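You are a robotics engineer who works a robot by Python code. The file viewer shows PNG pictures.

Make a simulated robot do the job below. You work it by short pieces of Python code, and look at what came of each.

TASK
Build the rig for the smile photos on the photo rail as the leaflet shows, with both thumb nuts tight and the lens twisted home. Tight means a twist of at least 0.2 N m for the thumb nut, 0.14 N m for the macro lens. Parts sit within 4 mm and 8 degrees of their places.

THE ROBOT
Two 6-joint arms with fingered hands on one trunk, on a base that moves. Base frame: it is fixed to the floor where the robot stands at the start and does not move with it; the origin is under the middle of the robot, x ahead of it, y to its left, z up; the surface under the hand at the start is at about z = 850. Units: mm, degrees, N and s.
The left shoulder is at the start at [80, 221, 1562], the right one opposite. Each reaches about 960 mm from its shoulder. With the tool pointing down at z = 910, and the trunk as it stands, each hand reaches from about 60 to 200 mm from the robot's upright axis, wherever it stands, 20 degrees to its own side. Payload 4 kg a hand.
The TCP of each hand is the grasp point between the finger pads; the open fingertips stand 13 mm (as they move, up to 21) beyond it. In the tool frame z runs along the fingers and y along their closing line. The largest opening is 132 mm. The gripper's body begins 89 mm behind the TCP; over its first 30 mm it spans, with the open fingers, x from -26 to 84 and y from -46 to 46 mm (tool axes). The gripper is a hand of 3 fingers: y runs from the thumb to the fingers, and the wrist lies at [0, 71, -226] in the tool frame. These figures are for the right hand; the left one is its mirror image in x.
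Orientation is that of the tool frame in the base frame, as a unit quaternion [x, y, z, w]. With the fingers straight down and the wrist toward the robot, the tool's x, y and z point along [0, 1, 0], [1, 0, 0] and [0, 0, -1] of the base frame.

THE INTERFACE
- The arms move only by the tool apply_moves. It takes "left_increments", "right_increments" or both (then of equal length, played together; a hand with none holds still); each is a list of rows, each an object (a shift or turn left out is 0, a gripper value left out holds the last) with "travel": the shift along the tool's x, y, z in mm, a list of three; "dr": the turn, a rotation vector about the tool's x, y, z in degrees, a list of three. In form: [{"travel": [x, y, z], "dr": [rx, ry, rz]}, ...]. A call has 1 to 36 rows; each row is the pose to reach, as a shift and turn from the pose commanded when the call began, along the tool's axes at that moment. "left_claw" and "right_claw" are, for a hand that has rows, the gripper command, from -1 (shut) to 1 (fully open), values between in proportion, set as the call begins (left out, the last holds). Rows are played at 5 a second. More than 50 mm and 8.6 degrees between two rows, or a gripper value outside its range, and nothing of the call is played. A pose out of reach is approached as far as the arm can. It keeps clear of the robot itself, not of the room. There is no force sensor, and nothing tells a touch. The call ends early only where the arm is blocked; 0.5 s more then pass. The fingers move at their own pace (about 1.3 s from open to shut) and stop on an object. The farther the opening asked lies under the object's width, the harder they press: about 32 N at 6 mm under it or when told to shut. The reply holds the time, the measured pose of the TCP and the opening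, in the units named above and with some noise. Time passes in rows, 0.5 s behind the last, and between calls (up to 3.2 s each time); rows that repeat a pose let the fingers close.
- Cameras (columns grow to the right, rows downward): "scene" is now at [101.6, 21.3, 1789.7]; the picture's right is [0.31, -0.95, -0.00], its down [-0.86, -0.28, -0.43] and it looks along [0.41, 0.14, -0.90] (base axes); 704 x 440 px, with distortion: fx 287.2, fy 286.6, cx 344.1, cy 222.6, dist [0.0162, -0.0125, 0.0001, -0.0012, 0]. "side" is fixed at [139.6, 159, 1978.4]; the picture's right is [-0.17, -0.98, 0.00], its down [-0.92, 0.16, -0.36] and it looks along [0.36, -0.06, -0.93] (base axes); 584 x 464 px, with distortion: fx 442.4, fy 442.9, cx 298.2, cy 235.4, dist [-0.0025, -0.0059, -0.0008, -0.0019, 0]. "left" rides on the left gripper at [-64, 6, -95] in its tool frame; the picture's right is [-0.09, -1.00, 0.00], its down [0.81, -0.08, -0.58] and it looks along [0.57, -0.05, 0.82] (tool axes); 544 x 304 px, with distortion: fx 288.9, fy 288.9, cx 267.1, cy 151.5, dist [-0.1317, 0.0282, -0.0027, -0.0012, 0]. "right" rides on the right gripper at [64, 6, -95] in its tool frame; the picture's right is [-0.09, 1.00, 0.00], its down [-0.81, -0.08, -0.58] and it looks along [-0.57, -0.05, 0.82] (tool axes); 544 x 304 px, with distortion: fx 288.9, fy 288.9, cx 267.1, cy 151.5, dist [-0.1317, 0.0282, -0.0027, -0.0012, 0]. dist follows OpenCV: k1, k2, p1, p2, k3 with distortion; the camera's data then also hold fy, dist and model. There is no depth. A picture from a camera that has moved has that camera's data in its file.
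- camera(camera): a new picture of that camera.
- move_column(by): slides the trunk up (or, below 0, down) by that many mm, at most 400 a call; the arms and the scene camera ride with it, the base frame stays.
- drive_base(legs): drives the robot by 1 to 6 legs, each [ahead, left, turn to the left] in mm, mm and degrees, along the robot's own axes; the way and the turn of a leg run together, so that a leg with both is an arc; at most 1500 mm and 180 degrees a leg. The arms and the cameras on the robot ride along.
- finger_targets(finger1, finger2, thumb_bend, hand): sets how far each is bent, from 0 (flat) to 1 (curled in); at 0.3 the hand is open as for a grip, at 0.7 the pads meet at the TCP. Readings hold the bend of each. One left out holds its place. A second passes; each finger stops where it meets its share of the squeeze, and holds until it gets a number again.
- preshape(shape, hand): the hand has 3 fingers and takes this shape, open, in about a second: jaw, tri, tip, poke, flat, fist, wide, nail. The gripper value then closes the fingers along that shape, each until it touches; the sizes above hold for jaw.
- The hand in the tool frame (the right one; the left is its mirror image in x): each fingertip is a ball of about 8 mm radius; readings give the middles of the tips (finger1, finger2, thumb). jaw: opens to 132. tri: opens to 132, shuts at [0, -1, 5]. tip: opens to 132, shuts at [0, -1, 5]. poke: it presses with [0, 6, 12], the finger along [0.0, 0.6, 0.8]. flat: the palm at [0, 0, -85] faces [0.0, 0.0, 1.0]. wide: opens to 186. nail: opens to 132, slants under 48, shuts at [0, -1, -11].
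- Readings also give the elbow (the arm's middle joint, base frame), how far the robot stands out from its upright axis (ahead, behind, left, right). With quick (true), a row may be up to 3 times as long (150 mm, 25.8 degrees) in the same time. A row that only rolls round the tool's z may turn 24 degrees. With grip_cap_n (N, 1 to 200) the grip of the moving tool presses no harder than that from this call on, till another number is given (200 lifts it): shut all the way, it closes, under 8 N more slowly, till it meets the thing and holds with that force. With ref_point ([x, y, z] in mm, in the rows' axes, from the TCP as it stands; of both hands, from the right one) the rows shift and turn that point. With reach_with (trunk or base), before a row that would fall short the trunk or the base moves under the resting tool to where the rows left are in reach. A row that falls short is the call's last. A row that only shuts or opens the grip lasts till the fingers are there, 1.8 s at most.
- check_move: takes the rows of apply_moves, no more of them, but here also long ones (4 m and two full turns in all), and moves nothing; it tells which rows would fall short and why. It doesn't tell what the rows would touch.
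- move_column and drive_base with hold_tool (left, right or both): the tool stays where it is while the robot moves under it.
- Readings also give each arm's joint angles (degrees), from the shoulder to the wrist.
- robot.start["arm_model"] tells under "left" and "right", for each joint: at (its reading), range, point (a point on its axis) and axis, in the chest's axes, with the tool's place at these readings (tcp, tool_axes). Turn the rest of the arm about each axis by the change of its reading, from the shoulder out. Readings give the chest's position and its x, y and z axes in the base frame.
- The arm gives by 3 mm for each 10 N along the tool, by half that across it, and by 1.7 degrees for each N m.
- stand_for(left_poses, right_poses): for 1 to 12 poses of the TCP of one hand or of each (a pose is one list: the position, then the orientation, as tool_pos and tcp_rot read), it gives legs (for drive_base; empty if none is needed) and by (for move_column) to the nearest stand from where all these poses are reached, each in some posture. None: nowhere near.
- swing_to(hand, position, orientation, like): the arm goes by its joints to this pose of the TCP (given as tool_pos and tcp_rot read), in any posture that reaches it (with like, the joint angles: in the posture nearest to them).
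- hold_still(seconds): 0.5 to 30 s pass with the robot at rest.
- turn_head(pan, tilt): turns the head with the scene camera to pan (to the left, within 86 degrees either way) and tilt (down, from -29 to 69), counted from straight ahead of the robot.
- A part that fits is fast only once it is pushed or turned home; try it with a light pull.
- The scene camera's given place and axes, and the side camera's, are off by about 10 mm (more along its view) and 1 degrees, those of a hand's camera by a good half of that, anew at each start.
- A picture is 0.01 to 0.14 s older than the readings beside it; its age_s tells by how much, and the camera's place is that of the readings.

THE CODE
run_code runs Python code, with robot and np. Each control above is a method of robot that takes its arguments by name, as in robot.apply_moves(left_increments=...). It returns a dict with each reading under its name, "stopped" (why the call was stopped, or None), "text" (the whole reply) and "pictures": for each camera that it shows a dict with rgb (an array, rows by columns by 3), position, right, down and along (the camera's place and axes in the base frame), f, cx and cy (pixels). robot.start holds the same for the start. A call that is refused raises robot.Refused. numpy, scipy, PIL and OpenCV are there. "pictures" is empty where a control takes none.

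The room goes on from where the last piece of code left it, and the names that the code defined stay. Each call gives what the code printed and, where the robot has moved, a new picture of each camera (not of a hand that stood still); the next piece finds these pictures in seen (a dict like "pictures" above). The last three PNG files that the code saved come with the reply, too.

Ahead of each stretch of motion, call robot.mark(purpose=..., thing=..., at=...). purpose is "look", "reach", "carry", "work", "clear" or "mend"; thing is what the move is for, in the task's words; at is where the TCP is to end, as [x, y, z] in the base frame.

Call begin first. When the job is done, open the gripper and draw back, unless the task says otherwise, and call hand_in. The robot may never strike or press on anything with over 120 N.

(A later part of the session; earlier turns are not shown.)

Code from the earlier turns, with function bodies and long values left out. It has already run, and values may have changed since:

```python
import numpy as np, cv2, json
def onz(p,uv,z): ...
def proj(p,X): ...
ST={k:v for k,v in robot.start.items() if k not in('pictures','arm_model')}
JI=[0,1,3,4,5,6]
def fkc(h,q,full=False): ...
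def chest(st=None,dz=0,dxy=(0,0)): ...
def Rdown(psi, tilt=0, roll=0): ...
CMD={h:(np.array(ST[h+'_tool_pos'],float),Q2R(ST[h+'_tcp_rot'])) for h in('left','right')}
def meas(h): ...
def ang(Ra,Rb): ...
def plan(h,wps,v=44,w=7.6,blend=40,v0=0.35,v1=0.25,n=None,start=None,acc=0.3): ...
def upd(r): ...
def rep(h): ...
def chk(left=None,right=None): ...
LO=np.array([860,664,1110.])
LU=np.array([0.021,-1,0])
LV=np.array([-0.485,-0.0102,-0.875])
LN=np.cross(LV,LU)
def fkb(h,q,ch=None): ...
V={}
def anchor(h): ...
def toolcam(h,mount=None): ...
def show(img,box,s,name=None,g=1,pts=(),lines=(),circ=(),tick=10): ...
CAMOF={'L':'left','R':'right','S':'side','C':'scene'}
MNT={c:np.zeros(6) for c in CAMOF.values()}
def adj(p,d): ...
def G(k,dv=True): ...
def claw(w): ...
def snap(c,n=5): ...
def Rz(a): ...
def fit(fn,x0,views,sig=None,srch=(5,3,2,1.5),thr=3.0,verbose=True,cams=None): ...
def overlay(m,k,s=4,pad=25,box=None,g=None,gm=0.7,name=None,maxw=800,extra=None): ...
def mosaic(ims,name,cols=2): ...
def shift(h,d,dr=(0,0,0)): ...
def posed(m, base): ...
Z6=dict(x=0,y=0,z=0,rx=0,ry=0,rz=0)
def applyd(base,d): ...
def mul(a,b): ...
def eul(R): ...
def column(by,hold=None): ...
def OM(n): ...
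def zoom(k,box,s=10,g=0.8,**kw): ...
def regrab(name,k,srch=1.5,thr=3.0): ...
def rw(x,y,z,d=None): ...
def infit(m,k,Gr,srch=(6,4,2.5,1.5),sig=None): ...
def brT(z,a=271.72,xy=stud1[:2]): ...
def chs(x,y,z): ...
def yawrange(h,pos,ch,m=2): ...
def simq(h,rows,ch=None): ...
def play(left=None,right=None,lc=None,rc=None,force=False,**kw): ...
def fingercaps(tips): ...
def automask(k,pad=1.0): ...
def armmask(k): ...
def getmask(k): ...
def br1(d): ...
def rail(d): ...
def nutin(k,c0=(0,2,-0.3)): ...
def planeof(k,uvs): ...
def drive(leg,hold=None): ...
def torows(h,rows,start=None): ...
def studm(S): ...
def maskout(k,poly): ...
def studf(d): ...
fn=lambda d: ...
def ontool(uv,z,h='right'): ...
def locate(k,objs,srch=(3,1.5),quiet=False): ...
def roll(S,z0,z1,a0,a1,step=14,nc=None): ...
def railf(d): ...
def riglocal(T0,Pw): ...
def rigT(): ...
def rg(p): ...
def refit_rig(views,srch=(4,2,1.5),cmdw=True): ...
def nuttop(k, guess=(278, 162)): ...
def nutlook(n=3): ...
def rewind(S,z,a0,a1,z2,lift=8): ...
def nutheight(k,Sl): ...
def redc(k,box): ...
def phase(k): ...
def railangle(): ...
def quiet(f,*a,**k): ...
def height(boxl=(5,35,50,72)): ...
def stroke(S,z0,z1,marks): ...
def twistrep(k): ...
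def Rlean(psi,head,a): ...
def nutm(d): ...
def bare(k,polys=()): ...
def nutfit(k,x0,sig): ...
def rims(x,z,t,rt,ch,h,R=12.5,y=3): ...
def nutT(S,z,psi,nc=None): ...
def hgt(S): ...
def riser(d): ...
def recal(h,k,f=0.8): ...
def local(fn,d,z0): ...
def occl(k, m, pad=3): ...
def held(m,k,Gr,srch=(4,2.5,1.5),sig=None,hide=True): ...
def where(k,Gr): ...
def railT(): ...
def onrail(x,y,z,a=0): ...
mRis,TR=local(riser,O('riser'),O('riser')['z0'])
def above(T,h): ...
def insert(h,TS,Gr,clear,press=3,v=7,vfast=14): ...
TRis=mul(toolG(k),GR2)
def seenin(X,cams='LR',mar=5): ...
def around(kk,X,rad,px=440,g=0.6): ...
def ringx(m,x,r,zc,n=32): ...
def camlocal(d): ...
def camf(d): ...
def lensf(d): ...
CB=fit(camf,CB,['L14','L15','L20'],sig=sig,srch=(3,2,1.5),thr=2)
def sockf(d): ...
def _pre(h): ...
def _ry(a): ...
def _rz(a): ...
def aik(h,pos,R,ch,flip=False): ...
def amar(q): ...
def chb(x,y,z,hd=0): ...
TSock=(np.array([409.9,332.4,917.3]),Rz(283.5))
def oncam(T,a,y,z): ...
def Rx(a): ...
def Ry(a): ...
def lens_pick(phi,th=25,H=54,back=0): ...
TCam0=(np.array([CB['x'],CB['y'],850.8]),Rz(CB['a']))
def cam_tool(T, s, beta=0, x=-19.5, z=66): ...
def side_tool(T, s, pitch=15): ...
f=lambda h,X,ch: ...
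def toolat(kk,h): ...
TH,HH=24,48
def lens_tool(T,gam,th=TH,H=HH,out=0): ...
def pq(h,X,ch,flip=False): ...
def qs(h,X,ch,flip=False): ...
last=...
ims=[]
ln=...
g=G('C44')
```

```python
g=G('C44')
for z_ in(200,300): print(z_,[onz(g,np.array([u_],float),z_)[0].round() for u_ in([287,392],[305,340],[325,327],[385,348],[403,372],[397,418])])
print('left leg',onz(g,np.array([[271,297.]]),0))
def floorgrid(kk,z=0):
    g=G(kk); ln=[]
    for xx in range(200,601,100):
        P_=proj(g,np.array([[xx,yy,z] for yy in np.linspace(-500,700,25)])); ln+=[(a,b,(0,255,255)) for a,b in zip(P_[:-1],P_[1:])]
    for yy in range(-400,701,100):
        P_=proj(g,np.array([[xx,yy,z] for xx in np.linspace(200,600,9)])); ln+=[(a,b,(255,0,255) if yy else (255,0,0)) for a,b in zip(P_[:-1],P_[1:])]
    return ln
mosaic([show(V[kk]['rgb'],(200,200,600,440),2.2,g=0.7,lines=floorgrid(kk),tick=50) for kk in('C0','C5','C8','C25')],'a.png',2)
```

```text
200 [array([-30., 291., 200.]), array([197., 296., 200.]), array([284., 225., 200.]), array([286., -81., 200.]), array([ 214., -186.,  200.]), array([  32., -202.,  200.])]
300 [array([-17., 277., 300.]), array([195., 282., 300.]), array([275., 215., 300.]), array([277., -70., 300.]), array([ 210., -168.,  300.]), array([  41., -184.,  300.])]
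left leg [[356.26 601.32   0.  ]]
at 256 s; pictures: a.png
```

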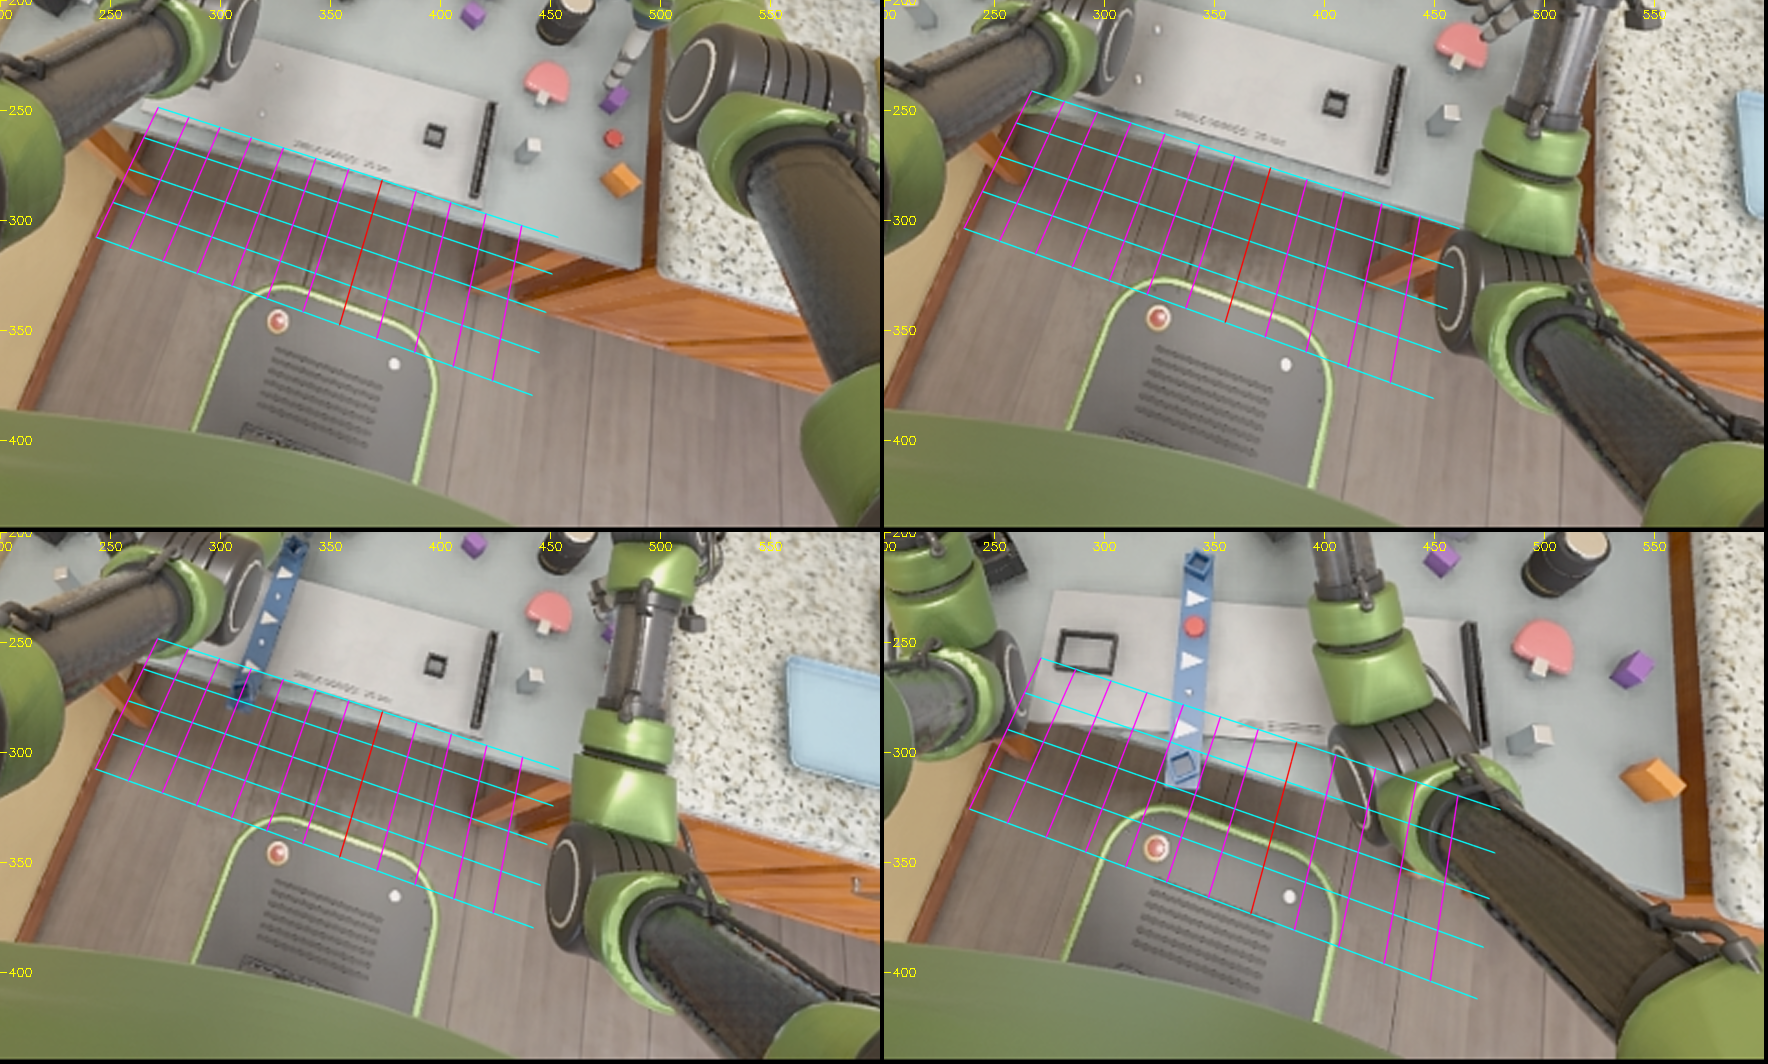

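```python
SC={}
def sbox(n,x,y,l,w,z0,z1,a=0): SC[n]=('b',np.array([x,y,(z0+z1)/2]),Rz(a),np.array([l,w,z1-z0])/2.)
def scyl(n,c,R,r,hl): SC[n]=('c',np.array(c,float),R,np.array([r,hl]))
def sloc(n,T,x0,x1,y0,y1,z0,z1): SC[n]=('b',T[0]+T[1]@np.array([x0+x1,y0+y1,z0+z1])/2,T[1],np.array([x1-x0,y1-y0,z1-z0])/2.)
def sdf(o,P_):
    t,c,R,hh=o; q=(P_-c)@R
    if t=='b': d=np.abs(q)-hh
    else: d=np.c_[np.hypot(q[:,0],q[:,1])-hh[0],np.abs(q[:,2])-hh[1]]
    return np.linalg.norm(np.maximum(d,0),axis=1)+np.minimum(d.max(1),0)
sbox('table',648,165,604,1035,820,850.8,2.9); sbox('wall',400,755,2000,100,0,2500,2.9); sbox('backwall',1010,0,100,3000,0,2500,2.9); sbox('counter',690,-865,620,1000,0,922,2.9)
SC['leaflet']=('b',np.array(LO)+np.array(LU)*203+np.array(LV)*148-np.array(LN)*10,np.c_[LU,LV,LN],np.array([208,150,12.])); sbox('wedge',820,460,170,410,850,950,1.2)
def scene_rail():
    T=railT(); sloc('rail',T,-185,350,-84.3,84.3,851,865); sloc('clamp',T,-161,-93.5,-24,24,865,883); sloc('msock',T,245,273.6,-14.2,14.2,865,884.5); sloc('bgslot',T,326,339,-74.5,74.5,865,886)
    sloc('bracket',T,-22,22,-147,147,865,873)
    for s_,n_ in((1,'F'),(-1,'N')): sloc('sock'+n_,T,-18,18,s_*125-18,s_*125+18,865,892.5); sloc('nut'+n_,T,-15,15,s_*40-15,s_*40+15,865,888.5)
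    sloc('riser',T,-161.3,-93.3,-24.3,24.3,865,928)
scene_rail()
def scene_cam(T):
    sloc('cam',T,-42.8,3.8,-67.3,50.7,10,88); sloc('hump',T,-52,3.8,-25,25,80,104); sloc('shoe',T,-32,-6.4,-13,13,100,113); sloc('qr',T,-30,30,-20,20,0,10); scyl('ring',T[0]+T[1]@[8,0,53.4],T[1]@Ry(90),33.8,4.2)
scene_cam(TCam0)
scyl('lens',[701,-192.3,902],np.eye(3),32.4,51.3)
for n,(x,y,s_,z_) in dict(flashA=(495,490,62,917),flashB=(675,155,62,917),postA=(400,530,28,918),postC=(465,-185,28,918),trigger=(643,360,40,890),stage=(750,145,75,890),ljaw=(745,45,85,890),hinge=(790,35,22,915),ujaw=(585,-195,80,895),P1=(670,-58,40,887),obat=(470,-315,50,900)).items(): sbox(n,x,y,s_,s_,851,z_)
sbox('postB',783.4,-242.3,20,20,851,917.3,19.4); sbox('P2',595.8,-294.8,31.5,21.3,851,886,-24.4); sbox('rack',853,-245,35,215,851,912,2.9); sbox('bgrack',880,15,35,160,851,975,2.9)
def handpts(h,w):
    sg=1 if h=='right' else -1; C_=[]
    for t in([12,w/2+8,5],[-12,w/2+8,5],[0,-w/2-9,4]):
        s=np.sign(t[1]); y=abs(t[1]); T=np.array(t,float); D=np.array([t[0],s*(43.2+(y-28.6)*(0.476 if y>28.6 else 0.7)),t[2]-21.5-0.13*max(0,y-28.6)]); M_=np.array([t[0],s*(49+0.1*(y-28.6)),-50.])
        C_+=[(T,D,8,10.5,'tip'),(D,M_,10.5,13,'fing'),(M_,np.array([t[0],s*30,-90.]),13,13,'fing')]
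    C_+=[(np.array([0,-5,-135.]),np.array([0,71,-226.]),40,42,'flange'),(np.array([0,71,-226.]),np.array([0,71,-227.]),58,58,'wrist'),(np.array([sg*71,7,-104.]),np.array([sg*71,7,-105.]),15,15,'hcam'),(np.array([sg*68,7,-115.]),np.array([sg*30,10,-150.]),8,8,'hcam')]
    P_=[];r_=[];nm=[]
    for a,b,ra,rb,n in C_:
        for t in np.linspace(0,1,max(2,int(np.linalg.norm(b-a)/5)+1)): P_.append(a+(b-a)*t); r_.append(ra+(rb-ra)*t); nm.append(n)
    for x in np.linspace(-20,20,5):
        for y in np.linspace(-38,38,9):
            for z in(-93,-105,-118,-130): P_.append([x,y,z]); r_.append(8); nm.append('palm')
    return np.array(P_),np.array(r_),nm
def armpts(h,X,w,ch,load=None):
    P_,r_,nm=handpts(h,w)
    if load is not None: P_=np.r_[P_,load]; r_=np.r_[r_,np.zeros(len(load))]; nm=nm+['load']*len(load)
    P_=P_@X[1].T+X[0]; q=aik(h,*X,ch)
    if q is not None:
        T,A,pts,_=fkc(h,[q[0],q[1],0,*q[2:]],True); pts=pts@ch[1].T+ch[0]
        for a,b,r1,n in((pts[4],pts[3],50,'fore'),(pts[3],pts[2],62,'elbow'),(pts[2],pts[1],65,'upper')):
            e=np.array([a+(b-a)*t for t in np.linspace(0,1,10)]); P_=np.r_[P_,e]; r_=np.r_[r_,[r1]*10]; nm=nm+[n]*10
    return P_,r_,nm
def clearance(h,rows,w,ch=None,ign=(),load=None,thr=25,other=None):
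    ch=ch or chest(); out={}
    ws=w if hasattr(w,'__len__') else [w]*len(rows)
    for i,X in enumerate(rows):
        P_,r_,nm=armpts(h,X,ws[i],ch,load)
        for n,o in SC.items():
            if n in ign: continue
            d=sdf(o,P_)-r_; j=d.argmin()
            if d[j]<min(thr,out.get(n,(1e9,))[0]): out[n]=(d[j],nm[j],i)
        if other is not None:
            Xo=other[0][min(i,len(other[0])-1)]; P2_,r2,nm2=armpts('left' if h=='right' else 'right',Xo,other[1],ch); D=np.linalg.norm(P_[:,None]-P2_[None],axis=2)-r_[:,None]-r2[None]; a,b=np.unravel_index(D.argmin(),D.shape)
            if D[a,b]<out.get('ARM',(1e9,))[0]: out['ARM']=(D[a,b],nm[a]+'/'+nm2[b],i)
    print(' ',h,'clear:',', '.join('%s %.0f (%s@%d)'%(n,*v) for n,v in sorted(out.items(),key=lambda a:a[1][0])))
    return out
chA=chb(90,-55,1545); chB=chb(90,195,1545)
for phi in(60,65,70,75,80): print(phi,end=''); clearance('right',[lens_pick(phi,TH,HH,3)],95,chA)
clearance('left',[cam_tool(TCam0,-1,-5)],132,chA)
scene_cam(TSock)
for g_ in(-25,-15,0,30,55): print(g_,end=''); clearance('right',[lens_tool(TSock,g_)],63,chB,other=([cam_tool(TSock,-1,50,x=-23,z=52)],118))
clearance('left',[cam_tool(TSock,-1,50,x=-23,z=52)],118,chB)
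scene_cam(TCam0)
```

```text
60  right clear: ujaw 1 (fing@0), P2 3 (hcam@0), table 12 (hcam@0), lens 14 (tip@0), postB 17 (tip@0), counter 20 (wrist@0)
65  right clear: ujaw 2 (fing@0), table 12 (hcam@0), lens 14 (tip@0), P2 14 (hcam@0), counter 15 (wrist@0), postB 16 (tip@0)
70  right clear: ujaw 3 (fing@0), table 12 (hcam@0), counter 12 (wrist@0), postB 14 (tip@0), lens 14 (tip@0)
75  right clear: ujaw 4 (fing@0), table 12 (hcam@0), postB 12 (tip@0), counter 12 (wrist@0), lens 14 (tip@0)
80  right clear: ujaw 6 (fing@0), postB 10 (fing@0), counter 11 (flange@0), table 12 (hcam@0), lens 14 (tip@0)
  left clear: cam -5 (fing@0), hump 11 (fing@0), shoe 16 (fing@0)
-25  right clear: cam 2 (fing@0), ARM 10 (wrist/fore@0), shoe 14 (palm@0), hump 15 (palm@0), riser 18 (tip@0), ring 19 (fing@0), qr 23 (tip@0)
-15  right clear: cam 6 (fing@0), shoe 12 (palm@0), hump 16 (palm@0), ring 19 (fing@0), ARM 24 (wrist/fore@0), riser 24 (tip@0)
0  right clear: hump 10 (fing@0), cam 11 (fing@0), shoe 13 (palm@0), ring 19 (fing@0), ARM 37 (fing/tip@0)
30  right clear: hump 12 (fing@0), shoe 15 (fing@0), cam 16 (palm@0), ring 19 (fing@0), ARM 40 (palm/tip@0)
55  right clear: hump 10 (fing@0), cam 10 (palm@0), riser 16 (tip@0), shoe 16 (fing@0), ring 19 (fing@0), qr 21 (tip@0), ARM 23 (palm/tip@0)
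  left clear: cam -12 (fing@0), hump 8 (fing@0)
at 256 s; pictures: none, as the robot has not moved
```

```python
ws={}
for kk in V:
    if kk[0] in'LR' and kk[-1].isdigit() and 'st' in V[kk]:
        h=CAMOF[kk[0]]; ws.setdefault(int(round(V[kk]['st'][h+'_gripper_width']/6)*6),(kk,V[kk]['st'][h+'_fingertips'],V[kk]['st'][h+'_bend']))
for w_ in sorted(ws): print(w_,ws[w_])
print(robot.start.get('left_fingertips'),robot.start.get('left_gripper_width'))
def fingview(kk,tips):
    h=CAMOF[kk[0]]; p=adj(toolcam(h),MNT[h]); cs=[]
    for a,b,ra,rb in fingercaps(tips):
        for X,r_ in((a,ra),(b,rb)):
            u=proj(p,X[None])[0]; cs.append((u[0],u[1],289*r_/np.linalg.norm(X-p['position'])))
    return show(V[kk]['rgb'],(0,0,544,304),1.6,g=0.7,circ=[c for c in cs if abs(c[0])<2000],tick=50)
mosaic([fingview('R0',robot.start['right_fingertips']),fingview('L0',robot.start['left_fingertips'])]+[fingview(ws[w_][0],ws[w_][1]) for w_ in sorted(ws)[-4:]],'a.png',2)
```

```text
18 ('R4', [[11.8, 17.2, 4.2], [-11.6, 18.0, 5.0], [-0.1, -13.0, 1.7]], [0.65, 0.64, 0.65])
24 ('L6', [[-12.6, 20.5, 3.7], [12.1, 20.1, 5.0], [-0.3, -20.2, 3.5]], [0.63, 0.63, 0.62])
30 ('L8', [[-11.7, 19.2, 4.2], [11.4, 17.5, 3.9], [-0.2, -20.6, 2.3]], [0.64, 0.64, 0.62])
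36 ('R62', [[12.0, 28.4, 5.2], [-11.6, 25.9, 5.0], [0.4, -27.7, 3.8]], [0.57, 0.59, 0.59])
42 ('L5', [[-12.0, 28.6, 3.7], [12.2, 28.9, 3.9], [0.2, -27.4, 1.6]], [0.58, 0.58, 0.57])
48 ('L12', [[-11.8, 27.3, 4.6], [12.0, 32.8, 4.9], [0.3, -32.7, 3.7]], [0.59, 0.55, 0.56])
60 ('R69', [[11.7, 41.0, 6.2], [-12.2, 40.7, 5.3], [0.2, -37.9, 2.8]], [0.5, 0.5, 0.51])
84 ('R68', [[11.9, 50.2, 5.5], [-11.6, 50.0, 4.6], [0.7, -51.9, 4.0]], [0.45, 0.45, 0.45])
[[-12.6, 74.4, 4.6], [12.2, 74.3, 4.5], [-0.4, -74.1, 3.4]] 131.9
at 256 s; pictures: a.png
```

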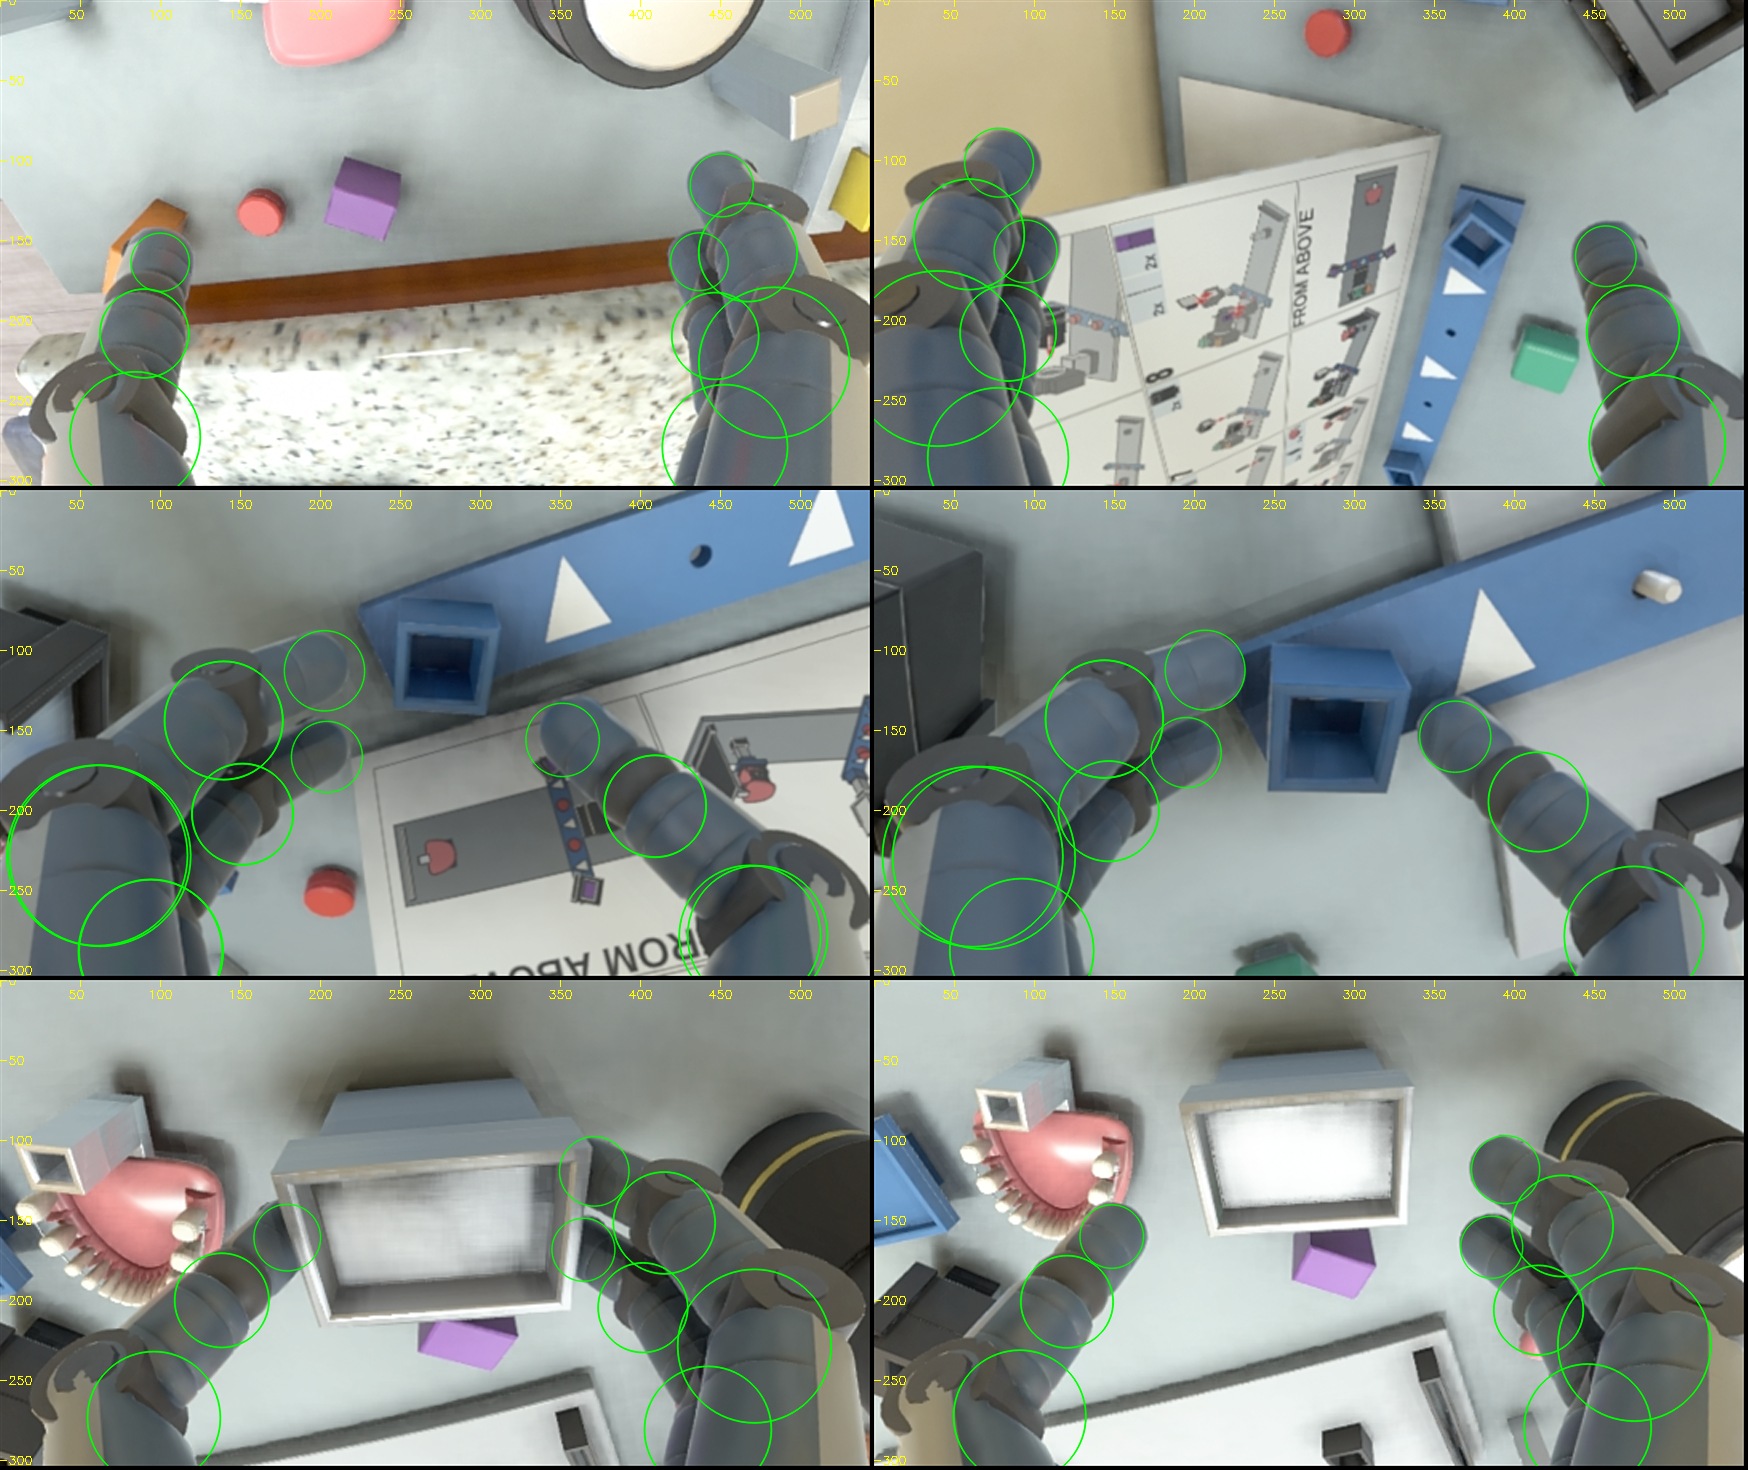

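```python
def cam_thick(T,y=-26,z=82.5,x=-17.4): return mul(T,(np.array([x,y,z]),Rdown(0)))
def cam_vert(T,beta=85,x=-32): return mul(T,(np.array([x,-52,48.3]),Ry(-beta)@Rdown(0)))
ch0=chest()
print('pick',pq('left',cam_thick(TCam0),ch0),'hover',pq('left',above(cam_thick(TCam0),70),ch0),'place',pq('left',cam_thick(TSock),ch0),pq('left',above(cam_thick(TSock),40),ch0))
clearance('left',[cam_thick(TCam0)],72,ch0)
scene_cam(TSock)
for st_ in[(90,195,1545),(90,195,1580),(90,170,1560)]:
    chB=chb(*st_); print(st_)
    for b_ in(50,60,70,80):
        X=cam_tool(TSock,-1,b_,x=-41,z=55); print('  width',b_,pq('left',X,chB),pq('left',X,chB,True),end=''); clearance('left',[X],124,chB,other=([lens_tool(TSock,-15)],63),thr=30)
    for b_ in(70,80,90):
        X=cam_vert(TSock,b_); print('  vert',b_,pq('left',X,chB),end=''); clearance('left',[X],77,chB,other=([lens_tool(TSock,-15)],63),thr=30)
scene_cam(TCam0)
for phi in(65,70,75): print(phi,pq('right',lens_pick(phi,TH,HH,3),ch0,True),pq('right',above(lens_pick(phi,TH,HH,3),60),ch0,True))
```

```text
pick [36, 9, 94, -27, -73, -138] m34 hover [36, 12, 103, -26, -83, -143] m29 place [-1, -15, 131, -46, -119, -98] m-3 [-1, -12, 136, -49, -124, -104] m-9
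  left clear: hump 3 (tip@0), ring 6 (tip@0), cam 12 (tip@0)
(90, 195, 1545)
  width 50 [43, -33, 113, 62, -69, 152] m19 [43, -33, 113, -118, 69, -28] m33  left clear: cam -4 (tip@0), hump 19 (fing@0), ARM 27 (fore/wrist@0)
  width 60 [49, -30, 106, 70, -77, 150] m21 [49, -30, 106, -110, 77, -30] m36  left clear: cam -3 (tip@0), hump 21 (fing@0), ARM 33 (fore/wrist@0)
  width 70 [53, -26, 98, 76, -83, 150] m22 [53, -26, 98, -104, 83, -30] m31  left clear: cam -1 (tip@0), hump 24 (fing@0), ARM 30 (elbow/wrist@0)
  width 80 [56, -23, 89, 82, -88, 150] m22 [56, -23, 89, -98, 88, -30] m26  left clear: cam -1 (tip@0), hump 27 (fing@0), ARM 29 (elbow/wrist@0), postA 29 (hcam@0)
  vert 70 [40, -29, 110, 26, -95, -118] m19  left clear: cam -6 (tip@0), hump 4 (fing@0), ARM 12 (tip/fing@0), shoe 17 (tip@0), ring 18 (tip@0), riser 21 (tip@0), qr 27 (tip@0)
  vert 80 [46, -25, 102, 33, -99, -124] m16  left clear: cam -3 (tip@0), hump 4 (fing@0), shoe 17 (tip@0), ARM 18 (tip/fing@0), riser 19 (tip@0), ring 24 (tip@0), qr 25 (tip@0)
  vert 90 [50, -22, 93, 39, -102, -129] m12  left clear: cam -1 (tip@0), hump 5 (tip@0), shoe 19 (tip@0), riser 19 (tip@0), ARM 23 (tip/palm@0), qr 24 (tip@0)
(90, 195, 1580)
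  width 50 [43, -31, 107, 64, -67, 147] m24 [43, -31, 107, -116, 67, -33] m34  left clear: cam -4 (tip@0), hump 19 (fing@0), ARM 26 (fore/wrist@0)
  width 60 [49, -28, 99, 71, -75, 145] m26 [49, -28, 99, -109, 75, -35] m38  left clear: cam -3 (tip@0), hump 21 (fing@0), ARM 31 (fore/wrist@0)
  width 70 [53, -24, 90, 77, -82, 144] m27 [53, -24, 90, -103, 82, -36] m32  left clear: cam -1 (tip@0), ARM 24 (elbow/wrist@0), hump 24 (fing@0)
  width 80 [56, -19, 80, 83, -88, 144] m27 [56, -19, 80, -97, 88, -36] m27  left clear: cam -1 (tip@0), ARM 22 (elbow/wrist@0), hump 27 (fing@0), postA 29 (hcam@0)
  vert 70 [40, -27, 103, 26, -90, -120] m24  left clear: cam -6 (tip@0), hump 4 (fing@0), ARM 12 (tip/fing@0), shoe 17 (tip@0), ring 18 (tip@0), riser 21 (tip@0), qr 27 (tip@0)
  vert 80 [46, -23, 94, 33, -94, -127] m20  left clear: cam -3 (tip@0), hump 4 (fing@0), shoe 17 (tip@0), ARM 18 (tip/fing@0), riser 19 (tip@0), ring 24 (tip@0), qr 25 (tip@0)
  vert 90 [50, -19, 84, 39, -98, -132] m17  left clear: cam -1 (tip@0), hump 5 (tip@0), shoe 19 (tip@0), riser 19 (tip@0), ARM 21 (elbow/wrist@0), qr 24 (tip@0)
(90, 170, 1560)
  width 50 [48, -30, 109, 62, -74, 149] m23 [48, -30, 109, -118, 74, -31] m36  left clear: cam -4 (tip@0), ARM 14 (fore/wrist@0), hump 19 (fing@0)
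  width 60 [54, -26, 102, 69, -81, 148] m24 [54, -26, 102, -111, 81, -32] m33  left clear: cam -3 (tip@0), ARM 19 (fore/wrist@0), hump 21 (fing@0)
  width 70 [58, -22, 93, 75, -87, 147] m24 [58, -22, 93, -105, 87, -33] m28  left clear: cam -1 (tip@0), ARM 13 (elbow/wrist@0), hump 24 (fing@0)
  width 80 [59, -18, 83, 81, -91, 147] m23 [59, -18, 83, -99, 91, -33] m23  left clear: cam -1 (tip@0), ARM 13 (elbow/wrist@0), hump 27 (fing@0), postA 29 (hcam@0)
  vert 70 [46, -25, 105, 25, -96, -123] m18  left clear: cam -6 (tip@0), hump 4 (fing@0), ARM 12 (fore/wrist@0), shoe 17 (tip@0), ring 18 (tip@0), riser 21 (tip@0), qr 27 (tip@0)
  vert 80 [50, -22, 97, 31, -100, -128] m14  left clear: cam -3 (tip@0), hump 4 (fing@0), ARM 11 (elbow/wrist@0), shoe 17 (tip@0), riser 19 (tip@0), ring 24 (tip@0), qr 25 (tip@0)
  vert 90 [54, -18, 87, 37, -103, -133] m11  left clear: cam -1 (tip@0), hump 5 (tip@0), ARM 10 (elbow/wrist@0), shoe 19 (tip@0), riser 19 (tip@0), qr 24 (tip@0)
65 [24, 16, 56, -98, 44, -23] m40 [24, 13, 71, -109, 47, -7] m54
70 [25, 20, 50, -97, 49, -27] m35 [25, 16, 67, -107, 52, -11] m51
75 [25, 25, 43, -97, 54, -31] m27 [25, 20, 62, -106, 57, -15] m46
at 256 s; pictures: none, as the robot has not moved
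```

```python
def cam_thick(T,lam=20,y=-28,z=75.3,x=-17.4):
    R=Rx(lam)@Rdown(0); return mul(T,(np.array([x,y,z])-4.5*R[:,2],R))
print(cam_thick((np.zeros(3),np.eye(3))))
for cz in(1479,1510,1545):
  ch=chb(57,60,cz)
  for lam in(15,20,25,30):
    print(cz,lam,'pick',pq('left',cam_thick(TCam0,lam),ch),'place',pq('left',cam_thick(TSock,lam),ch),pq('left',above(cam_thick(TSock,lam),35),ch))
  print('  R',pq('right',lens_pick(65,TH,HH,3),ch,True))
for lam in(20,30): clearance('left',[cam_thick(TCam0,lam)],72,ch0,thr=40)
```

```text
(array([-17.4 , -29.54,  79.53]), array([[ 0.  ,  1.  ,  0.  ],
       [ 0.94,  0.  ,  0.34],
       [ 0.34,  0.  , -0.94]]))
1479 15 pick [43, 3, 100, -13, -63, -138] m34 place [-5, -25, 137, -45, -107, -81] m8 [-5, -23, 142, -46, -111, -87] m3
1479 20 pick [45, 2, 101, -9, -59, -138] m33 place [-7, -29, 138, -45, -102, -75] m9 [-7, -27, 143, -47, -107, -80] m4
1479 25 pick [48, 0, 101, -3, -55, -140] m32 place [-9, -32, 138, -47, -98, -69] m8 [-9, -31, 144, -48, -103, -74] m3
1479 30 pick [50, -1, 101, 3, -51, -142] m30 place [-11, -36, 138, -48, -94, -62] m8 [-11, -35, 144, -49, -98, -67] m3
  R [24, 16, 56, -98, 44, -23] m41
1510 15 pick [43, 3, 95, -14, -58, -136] m35 place [-5, -27, 132, -44, -102, -77] m12 [-5, -25, 137, -45, -107, -82] m7
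1510 20 pick [45, 1, 96, -9, -54, -138] m34 place [-7, -30, 133, -45, -98, -71] m13 [-7, -29, 138, -46, -103, -76] m8
1510 25 pick [48, 0, 96, -3, -50, -139] m32 place [-9, -33, 134, -46, -94, -65] m13 [-9, -32, 139, -47, -99, -69] m7
1510 30 pick [50, -1, 96, 3, -46, -142] m30 place [-11, -36, 133, -48, -91, -58] m13 [-11, -36, 139, -48, -95, -62] m7
  R [24, 20, 45, -90, 43, -34] m29
1545 15 pick [43, 3, 89, -15, -52, -135] m37 place [-5, -27, 127, -43, -98, -73] m17 [-5, -27, 132, -44, -102, -77] m12
1545 20 pick [45, 2, 90, -10, -48, -136] m35 place [-7, -30, 128, -44, -94, -67] m19 [-7, -30, 133, -45, -98, -71] m13
1545 25 pick [48, 0, 90, -4, -44, -139] m33 place [-9, -33, 128, -46, -90, -60] m19 [-9, -33, 134, -46, -94, -65] m13
1545 30 pick [50, -1, 90, 3, -40, -142] m29 place [-11, -36, 128, -48, -87, -53] m19 [-11, -36, 133, -48, -91, -58] m13
  R [24, 29, 22, -76, 45, -54] m6
  left clear: hump 4 (tip@0), ring 6 (tip@0), cam 12 (tip@0), shoe 29 (tip@0), wall 34 (fing@0), flashA 37 (tip@0)
  left clear: hump 4 (tip@0), ring 6 (tip@0), cam 12 (tip@0), shoe 29 (tip@0), wall 32 (fing@0), flashA 37 (tip@0)
at 256 s; pictures: none, as the robot has not moved
```

```python
p,R=CMD['right']
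robot.mark(purpose='carry',thing='riser',at=[409.4,334.3,919.5])
play(right=plan('right',[(np.array([409.4,334.3,917.8]),R)],v=3,v0=1,v1=0.6))
robot.mark(purpose='clear',thing='riser',at=[409.4,334.3,971])
play(right=[(np.array([409.4,334.3,919.3]),R)]*2,rc=claw(88))
column(51)
k=snap('R'); locate(k,['railonly'])
TRis=applyd(TRis,fit(posed(mRis,TRis),Z6,[k],srch=(3,2,1.5),sig={'x':1.5,'y':1.5,'z':1.5,'rx':0.5,'ry':0.5,'rz':1})); print(TRis[0],eul(TRis[1]))
mosaic([overlay(OM('railonly'),k,s=4,box=(130,0,440,200),maxw=1300,extra=mRis.moved(*TRis))],'a.png',1)
```

```text
t 256.4
 right pos [409.3 333.4 921. ] err [-0.1 -0.9  3.2] rot err [-0.01 -0.19 -0.2 ] psi -77.1 w 62.4 q [-56.  22.  75.  30. -70. 130.]
t 257.4
 right pos [410.7 331.6 919.6] err [ 1.3 -2.7  0.3] rot err [-0.01 -0.19 -0.2 ] psi -77.1 w 85.3 q [-56.  22.  76.  30. -70. 130.]
 left pos [ 499.5  526.  1135.6] err [-0.1  0.5 -1.6] rot err [-0.01 -0.11 -0.  ] psi -104.4 w 46.2 q [  30.    2.  128.  -23.  -88. -139.]
 right pos [411.  334.8 972. ] err [1.6 0.5 1.7] rot err [-0.01 -0.19 -0.2 ] psi -77.1 w 87.8 q [-56.  22.  76.  29. -70. 130.]
t 258.7 None [58.7, 58.7, 1528.1]
R76 tool [410.31 334.05 971.92] -cmd [ 0.91 -0.25  1.62] [-0.   -0.22 -0.2 ]
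 located R76 [409.95 334.62 971.01] -cmd [0.55 0.32 0.71] [ 0.07 -0.3  -0.23] n 369 med 0.22
x=-0.39(0.15) y=0.05(0.28) z=0.07(0.19) rx=0.24(0.30) ry=-0.31(0.14) rz=-0.05(0.17) | n {'R76': (393, 400)} med 0.34
[409.85 332.55 867.19] [103.35   0.31  -0.36]
at 259 s; pictures: scene, right, left, side, a.png
```

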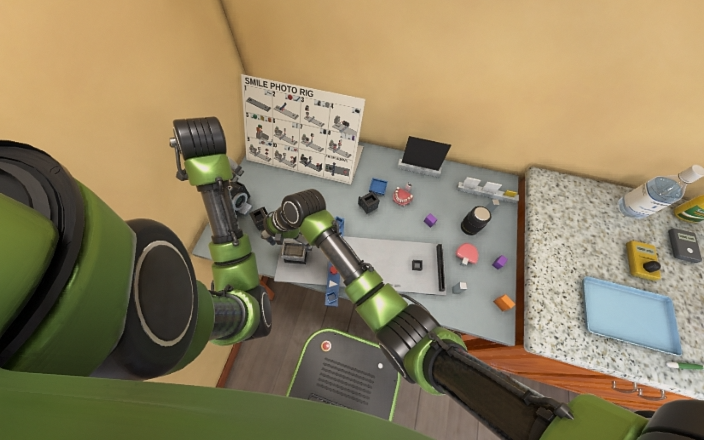

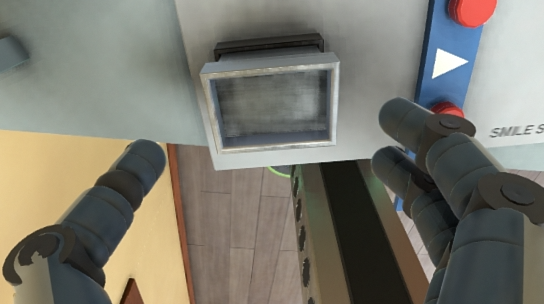

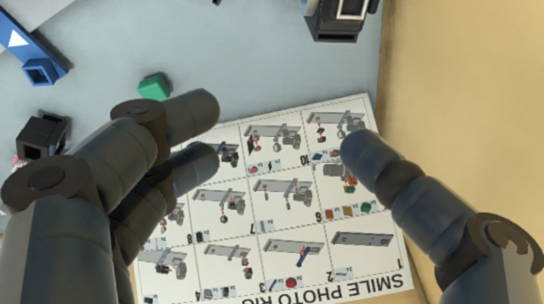

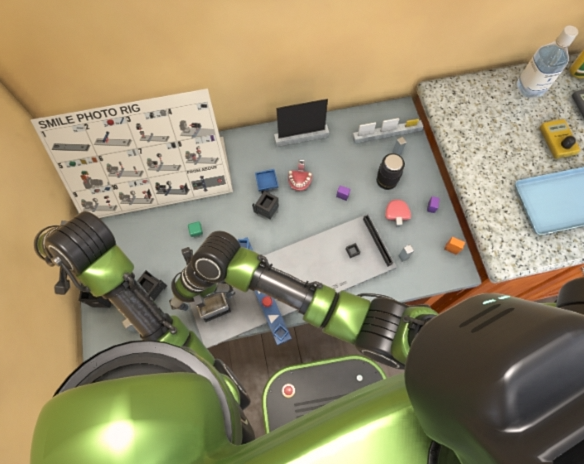

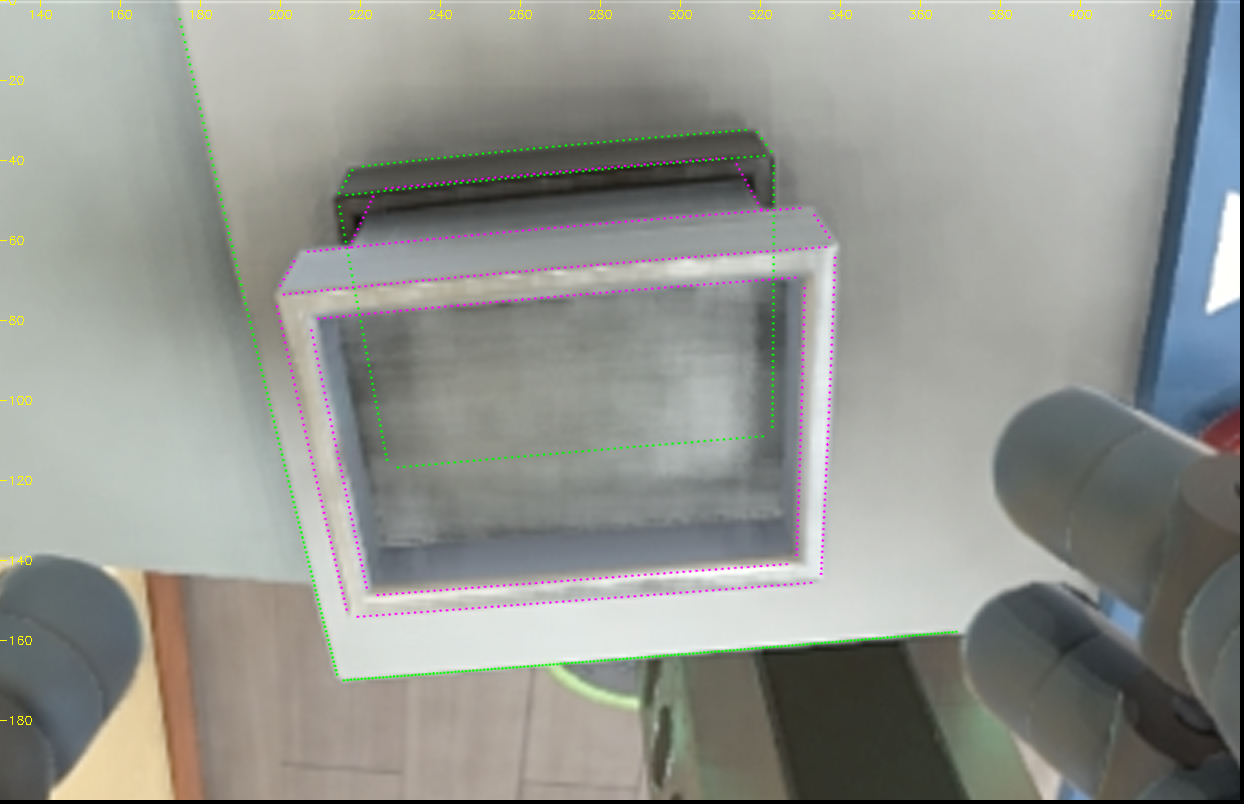

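```python
TSock=(np.array([409.85,332.5,917.4]),Rz(283.4))
def qf(q): return np.array([q[0],q[1],0,*q[2:]],float)
def qnow(h): return np.array(ST[h+'_joint angles'])[JI]
def aiknear(h,X,ch,q0):
    c=[aik(h,*X,ch,f_) for f_ in(False,True)]
    if c[0] is None: return None
    c=[q+360*np.round((q0-q)/360) for q in c]; return min(c,key=lambda q:np.abs(q-q0).sum())
def jpath(h,A,B,qa,qb,ch,lift=0,n=24,bump=(0,0,0),wprof=lambda t:t):
    # wrist joints run linearly from qa to qb; the TCP follows a line with a lift
    out=[]
    for t in np.linspace(0,1,n+1)[1:]:
        P_=A[0]+(B[0]-A[0])*t+(np.array([0,0,lift])+bump)*np.sin(np.pi*t)**0.8*(t<1); q=qa+(qb-qa)*t; q[3:]=qa[3:]+(qb[3:]-qa[3:])*wprof(t)
        for it in range(8):
            p0=fkb(h,qf(q),ch)[0]; J=np.array([(fkb(h,qf(q+0.01*np.eye(6)[j]),ch)[0]-p0)/0.01 for j in range(3)]).T
            q[:3]+=np.linalg.solve(J.T@J+0.05*np.eye(3),J.T@(P_-p0))
        out.append(fkb(h,qf(q),ch))
    out[-1]=B; return out
def asim(h,rows,ch=None,q=None,v=False):
    ch=ch or chest(); q=qnow(h) if q is None else q; ms=[]; dq=[]
    for X in rows:
        q2=aiknear(h,X,ch,q)
        if q2 is None: print(h,'out of reach at',len(ms)); return None
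        dq.append(np.abs(q2-q).max()); q=q2; ms.append(amar(q))
        if v: print(X[0].round(),q.round())
    print(' ',h,len(rows),'rows, min margin %.0f at %d, max dq %.0f, end'%(min(ms),int(np.argmin(ms)),max(dq)),q.round()); return q
ch=chest(); PHI=68
XR=above(lens_pick(PHI,TH,HH,3),60); qb=aik('right',*XR,ch,True); print(qb)
wr=jpath('right',CMD['right'],XR,qnow('right'),qb,ch,lift=90)
rr=plan('right',wr,blend=5); asim('right',rr,v=True)
LAM=20; XL=above(cam_thick(TCam0,LAM),60)
shift('left',[-0.6,0.3,-1.0])
rl=plan('left',[XL],n=14); asim('left',rl)
clearance('right',rr,88,other=(rl,72),thr=40); clearance('left',rl,72,thr=40)
```

```text
[ 24.83  17.5   56.27 -99.76  47.72 -21.86]
[412. 330. 973.] [-56.  20.  78.  29. -69. 128.]
[415. 323. 979.] [-56.  17.  82.  27. -68. 126.]
[421. 313. 987.] [-57.  13.  89.  24. -65. 123.]
[428. 300. 995.] [-57.   9.  94.  21. -63. 120.]
[ 436.  286. 1002.] [-57.   5.  98.  18. -59. 116.]
[ 444.  272. 1009.] [-58.   2. 101.  14. -56. 111.]
[ 452.  257. 1016.] [-58.  -1. 104.  11. -53. 107.]
[ 460.  242. 1022.] [-58.  -4. 105.   7. -50. 103.]
[ 468.  227. 1028.] [-58.  -6. 106.   4. -46.  99.]
[ 476.  212. 1033.] [-58.  -9. 107.  -0. -43.  94.]
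[ 485.  197. 1037.] [-57. -11. 107.  -4. -40.  90.]
[ 493.  182. 1041.] [-56. -13. 106.  -7. -36.  86.]
[ 501.  167. 1045.] [-55. -14. 106. -11. -33.  81.]
[ 509.  152. 1048.] [-53. -15. 105. -14. -30.  77.]
[ 517.  138. 1051.] [-50. -16. 103. -18. -26.  73.]
[ 526.  122. 1053.] [-48. -17. 102. -22. -23.  68.]
[ 534.  107. 1054.] [-44. -18. 100. -25. -20.  64.]
[ 542.   92. 1055.] [-41. -18.  99. -29. -16.  59.]
[ 551.   77. 1055.] [-37. -18.  97. -32. -13.  55.]
[ 559.   61. 1055.] [-33. -18.  95. -36.  -9.  50.]
[ 568.   46. 1054.] [-28. -17.  93. -39.  -6.  45.]
[ 576.   30. 1052.] [-24. -17.  91. -41.  -2.  38.]
[ 585.   15. 1050.] [-19. -16.  89. -58.   1.  48.]
[ 594.   -1. 1047.] [-14. -15.  88. -54.   5.  35.]
[ 602.  -17. 1044.] [ -9. -14.  86. -57.   8.  29.]
[ 611.  -33. 1040.] [ -5. -12.  84. -61.  11.  25.]
[ 619.  -48. 1035.] [ -0. -11.  83. -64.  15.  20.]
[ 628.  -64. 1030.] [  4.  -9.  81. -67.  18.  15.]
[ 636.  -79. 1025.] [  8.  -7.  79. -71.  22.  11.]
[ 645.  -94. 1019.] [ 11.  -5.  77. -75.  25.   7.]
[ 653. -110. 1012.] [ 14.  -3.  76. -79.  29.   2.]
[ 661. -125. 1005.] [ 17.   0.  74. -82.  32.  -2.]
[ 670. -140.  997.] [ 19.   3.  71. -86.  35.  -6.]
[ 678. -155.  989.] [ 21.   6.  69. -90.  39. -11.]
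[ 686. -170.  980.] [ 23.  10.  65. -93.  42. -15.]
[ 693. -183.  970.] [ 24.  13.  61. -97.  45. -18.]
[ 698. -191.  963.] [ 25.  16.  58. -99.  47. -21.]
[ 700. -195.  960.] [  25.   17.   56. -100.   48.  -22.]
  right 38 rows, min margin 40 at 10, max dq 18, end [  25.   17.   56. -100.   48.  -22.]
  left 14 rows, min margin 20 at 0, max dq 3, end [  45.    2.  103.   -8.  -61. -139.]
  right clear: lens 10 (tip@35), ujaw 27 (hcam@32), riser 37 (tip@0), postC 37 (wrist@28), ARM 50 (flange/elbow@2)
  left clear: hump 26 (tip@13), shoe 33 (tip@13), wall 34 (fing@13)
at 259 s; pictures: none, as the robot has not moved
```

```python
XR0=above(XR,28); qb0=aik('right',*XR0,ch,True)
wr=jpath('right',CMD['right'],XR0,qnow('right'),qb0,ch,lift=75)
rr=plan('right',wr+[XR],blend=18,w=8.45,v0=0.5,v1=0.4,acc=0.4); asim('right',rr)
rl=plan('left',[XL],n=16); 
clearance('right',rr,88,other=(rl,72),thr=40)
r=chk(left=rl,right=rr)
```

```text
right 33 rows, min margin 41 at 8, max dq 20, end [  25.   17.   56. -100.   48.  -22.]
  right clear: lens 12 (tip@32), riser 37 (tip@0), ARM 48 (flange/elbow@1)
every row is in reach
left fingertips at the last pose, as now bent (base frame): [[482.0, 581.0, 982.0], [504.0, 576.0, 991.0], [505.0, 640.0, 988.0]]
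right fingertips at the last pose, as now bent (base frame): [[652.0, -177.0, 950.0], [656.0, -168.0, 972.0], [751.0, -213.0, 962.0]]
at 259 s; pictures: scene, side
```

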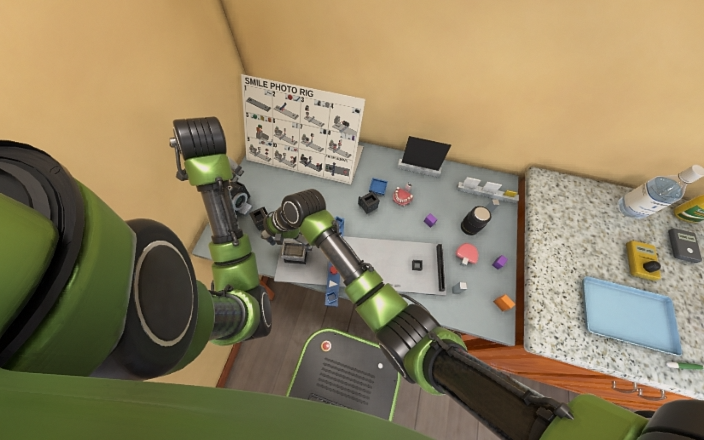

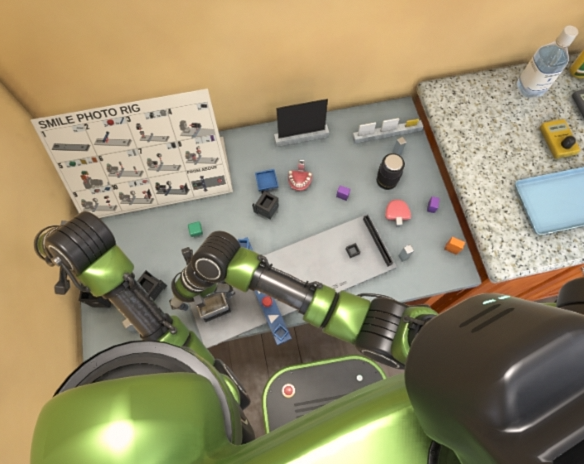

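```python
def play(left=None,right=None,lc=None,rc=None,force=False,tol=14,**kw):
    rows={h:list(x) for h,x in(('left',left),('right',right)) if x}
    for h in rows:
        q=qnow(h); ch=chest(); mm=99
        for X in rows[h]:
            q=aiknear(h,X,ch,q)
            if q is None: mm=-99; break
            mm=min(mm,amar(q))
        if mm<0.8 and not force: raise RuntimeError('%s margin %.1f'%(h,mm))
    n=max(len(x) for x in rows.values())
    for h in rows: rows[h]+=[rows[h][-1]]*(n-len(rows[h]))
    nch=int(np.ceil(n/36)); size=int(np.ceil(n/nch))
    for i in range(0,n,size):
        a=dict(kw)
        for h in rows: a[h+'_increments']=torows(h,rows[h][i:i+size])
        if i==0:
            if lc is not None: a['left_claw']=float(lc)
            if rc is not None: a['right_claw']=float(rc)
        r=robot.apply_moves(**a); upd(r)
        for h in rows: CMD[h]=rows[h][min(i+size,n)-1]
        bad=[h for h in rows if np.linalg.norm(meas(h)[0]-CMD[h][0])>tol or ang(meas(h)[1],CMD[h][1])>4]
        extra=[l for l in r['text'].split('\n') if not any(l.startswith(k) for k in ST if k not in('text',))]
        if r['stopped'] or bad:
            print('STOPPED',r['stopped'],extra)
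            for h in rows: rep(h); OLDCMD[h]=CMD[h]; anchor(h)
            raise RuntimeError('ended early')
        if extra: print(extra)
    print('t',ST['time_s'])
    for h in rows: rep(h)
    return r
OLDCMD={}
rr=plan('right',wr,blend=18,w=8.4,v0=0.5,v1=0.35,acc=0.4); asim('right',rr)
rl=[CMD['left']]*(len(rr)-16)+plan('left',[XL],n=16)
rl=plan('left',[XL],n=len(rr)-6)
clearance('right',rr,88,other=(rl,72),thr=40)
robot.mark(purpose='reach',thing='camera body',at=XL[0].round().tolist())
play(left=rl,right=rr,lc=claw(72))
kl=snap('L'); kr=snap('R')
CB2=fit(lambda d:camf({**CB,**d}),{n:CB[n] for n in('x','y','a')},[kl],srch=(5,3,1.5))
mosaic([overlay(camf({**CB,**CB2}),kl,s=4,maxw=1200,pad=40)],'a.png',1)
```

```text
right 33 rows, min margin 41 at 8, max dq 15, end [  25.   16.   64. -105.   49.  -14.]
  right clear: lens 21 (tip@32), riser 37 (tip@0), ARM 48 (flange/elbow@1)
t 266.4
 left pos [498.5 609.  991.5] err [ 1.29 -0.53  1.17] rot err [ 0.13 -0.06  0.1 ] psi -102.0 w 72.2 q [  46.    1.  103.   -8.  -61. -139.]
 right pos [ 700.3 -196.7  993.5] err [ 0.33 -1.83  5.48] rot err [-0.07  0.18  0.04] psi 158.0 w 87.8 q [  25.   15.   67. -106.   50.  -12.]
L21 tool [498.36 608.63 992.02] -cmd [ 1.15 -0.9   1.69] [ 0.09 -0.04  0.2 ]
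R77 tool [ 699.99 -195.88  992.93] -cmd [ 0.02 -1.    4.91] [-0.11  0.17  0.05]
x=524.25(0.09) y=585.86(0.07) a=258.00(0.12) | n {'L21': (302, 308)} med 0.41
at 266 s; pictures: scene, right, left, side, a.png
```

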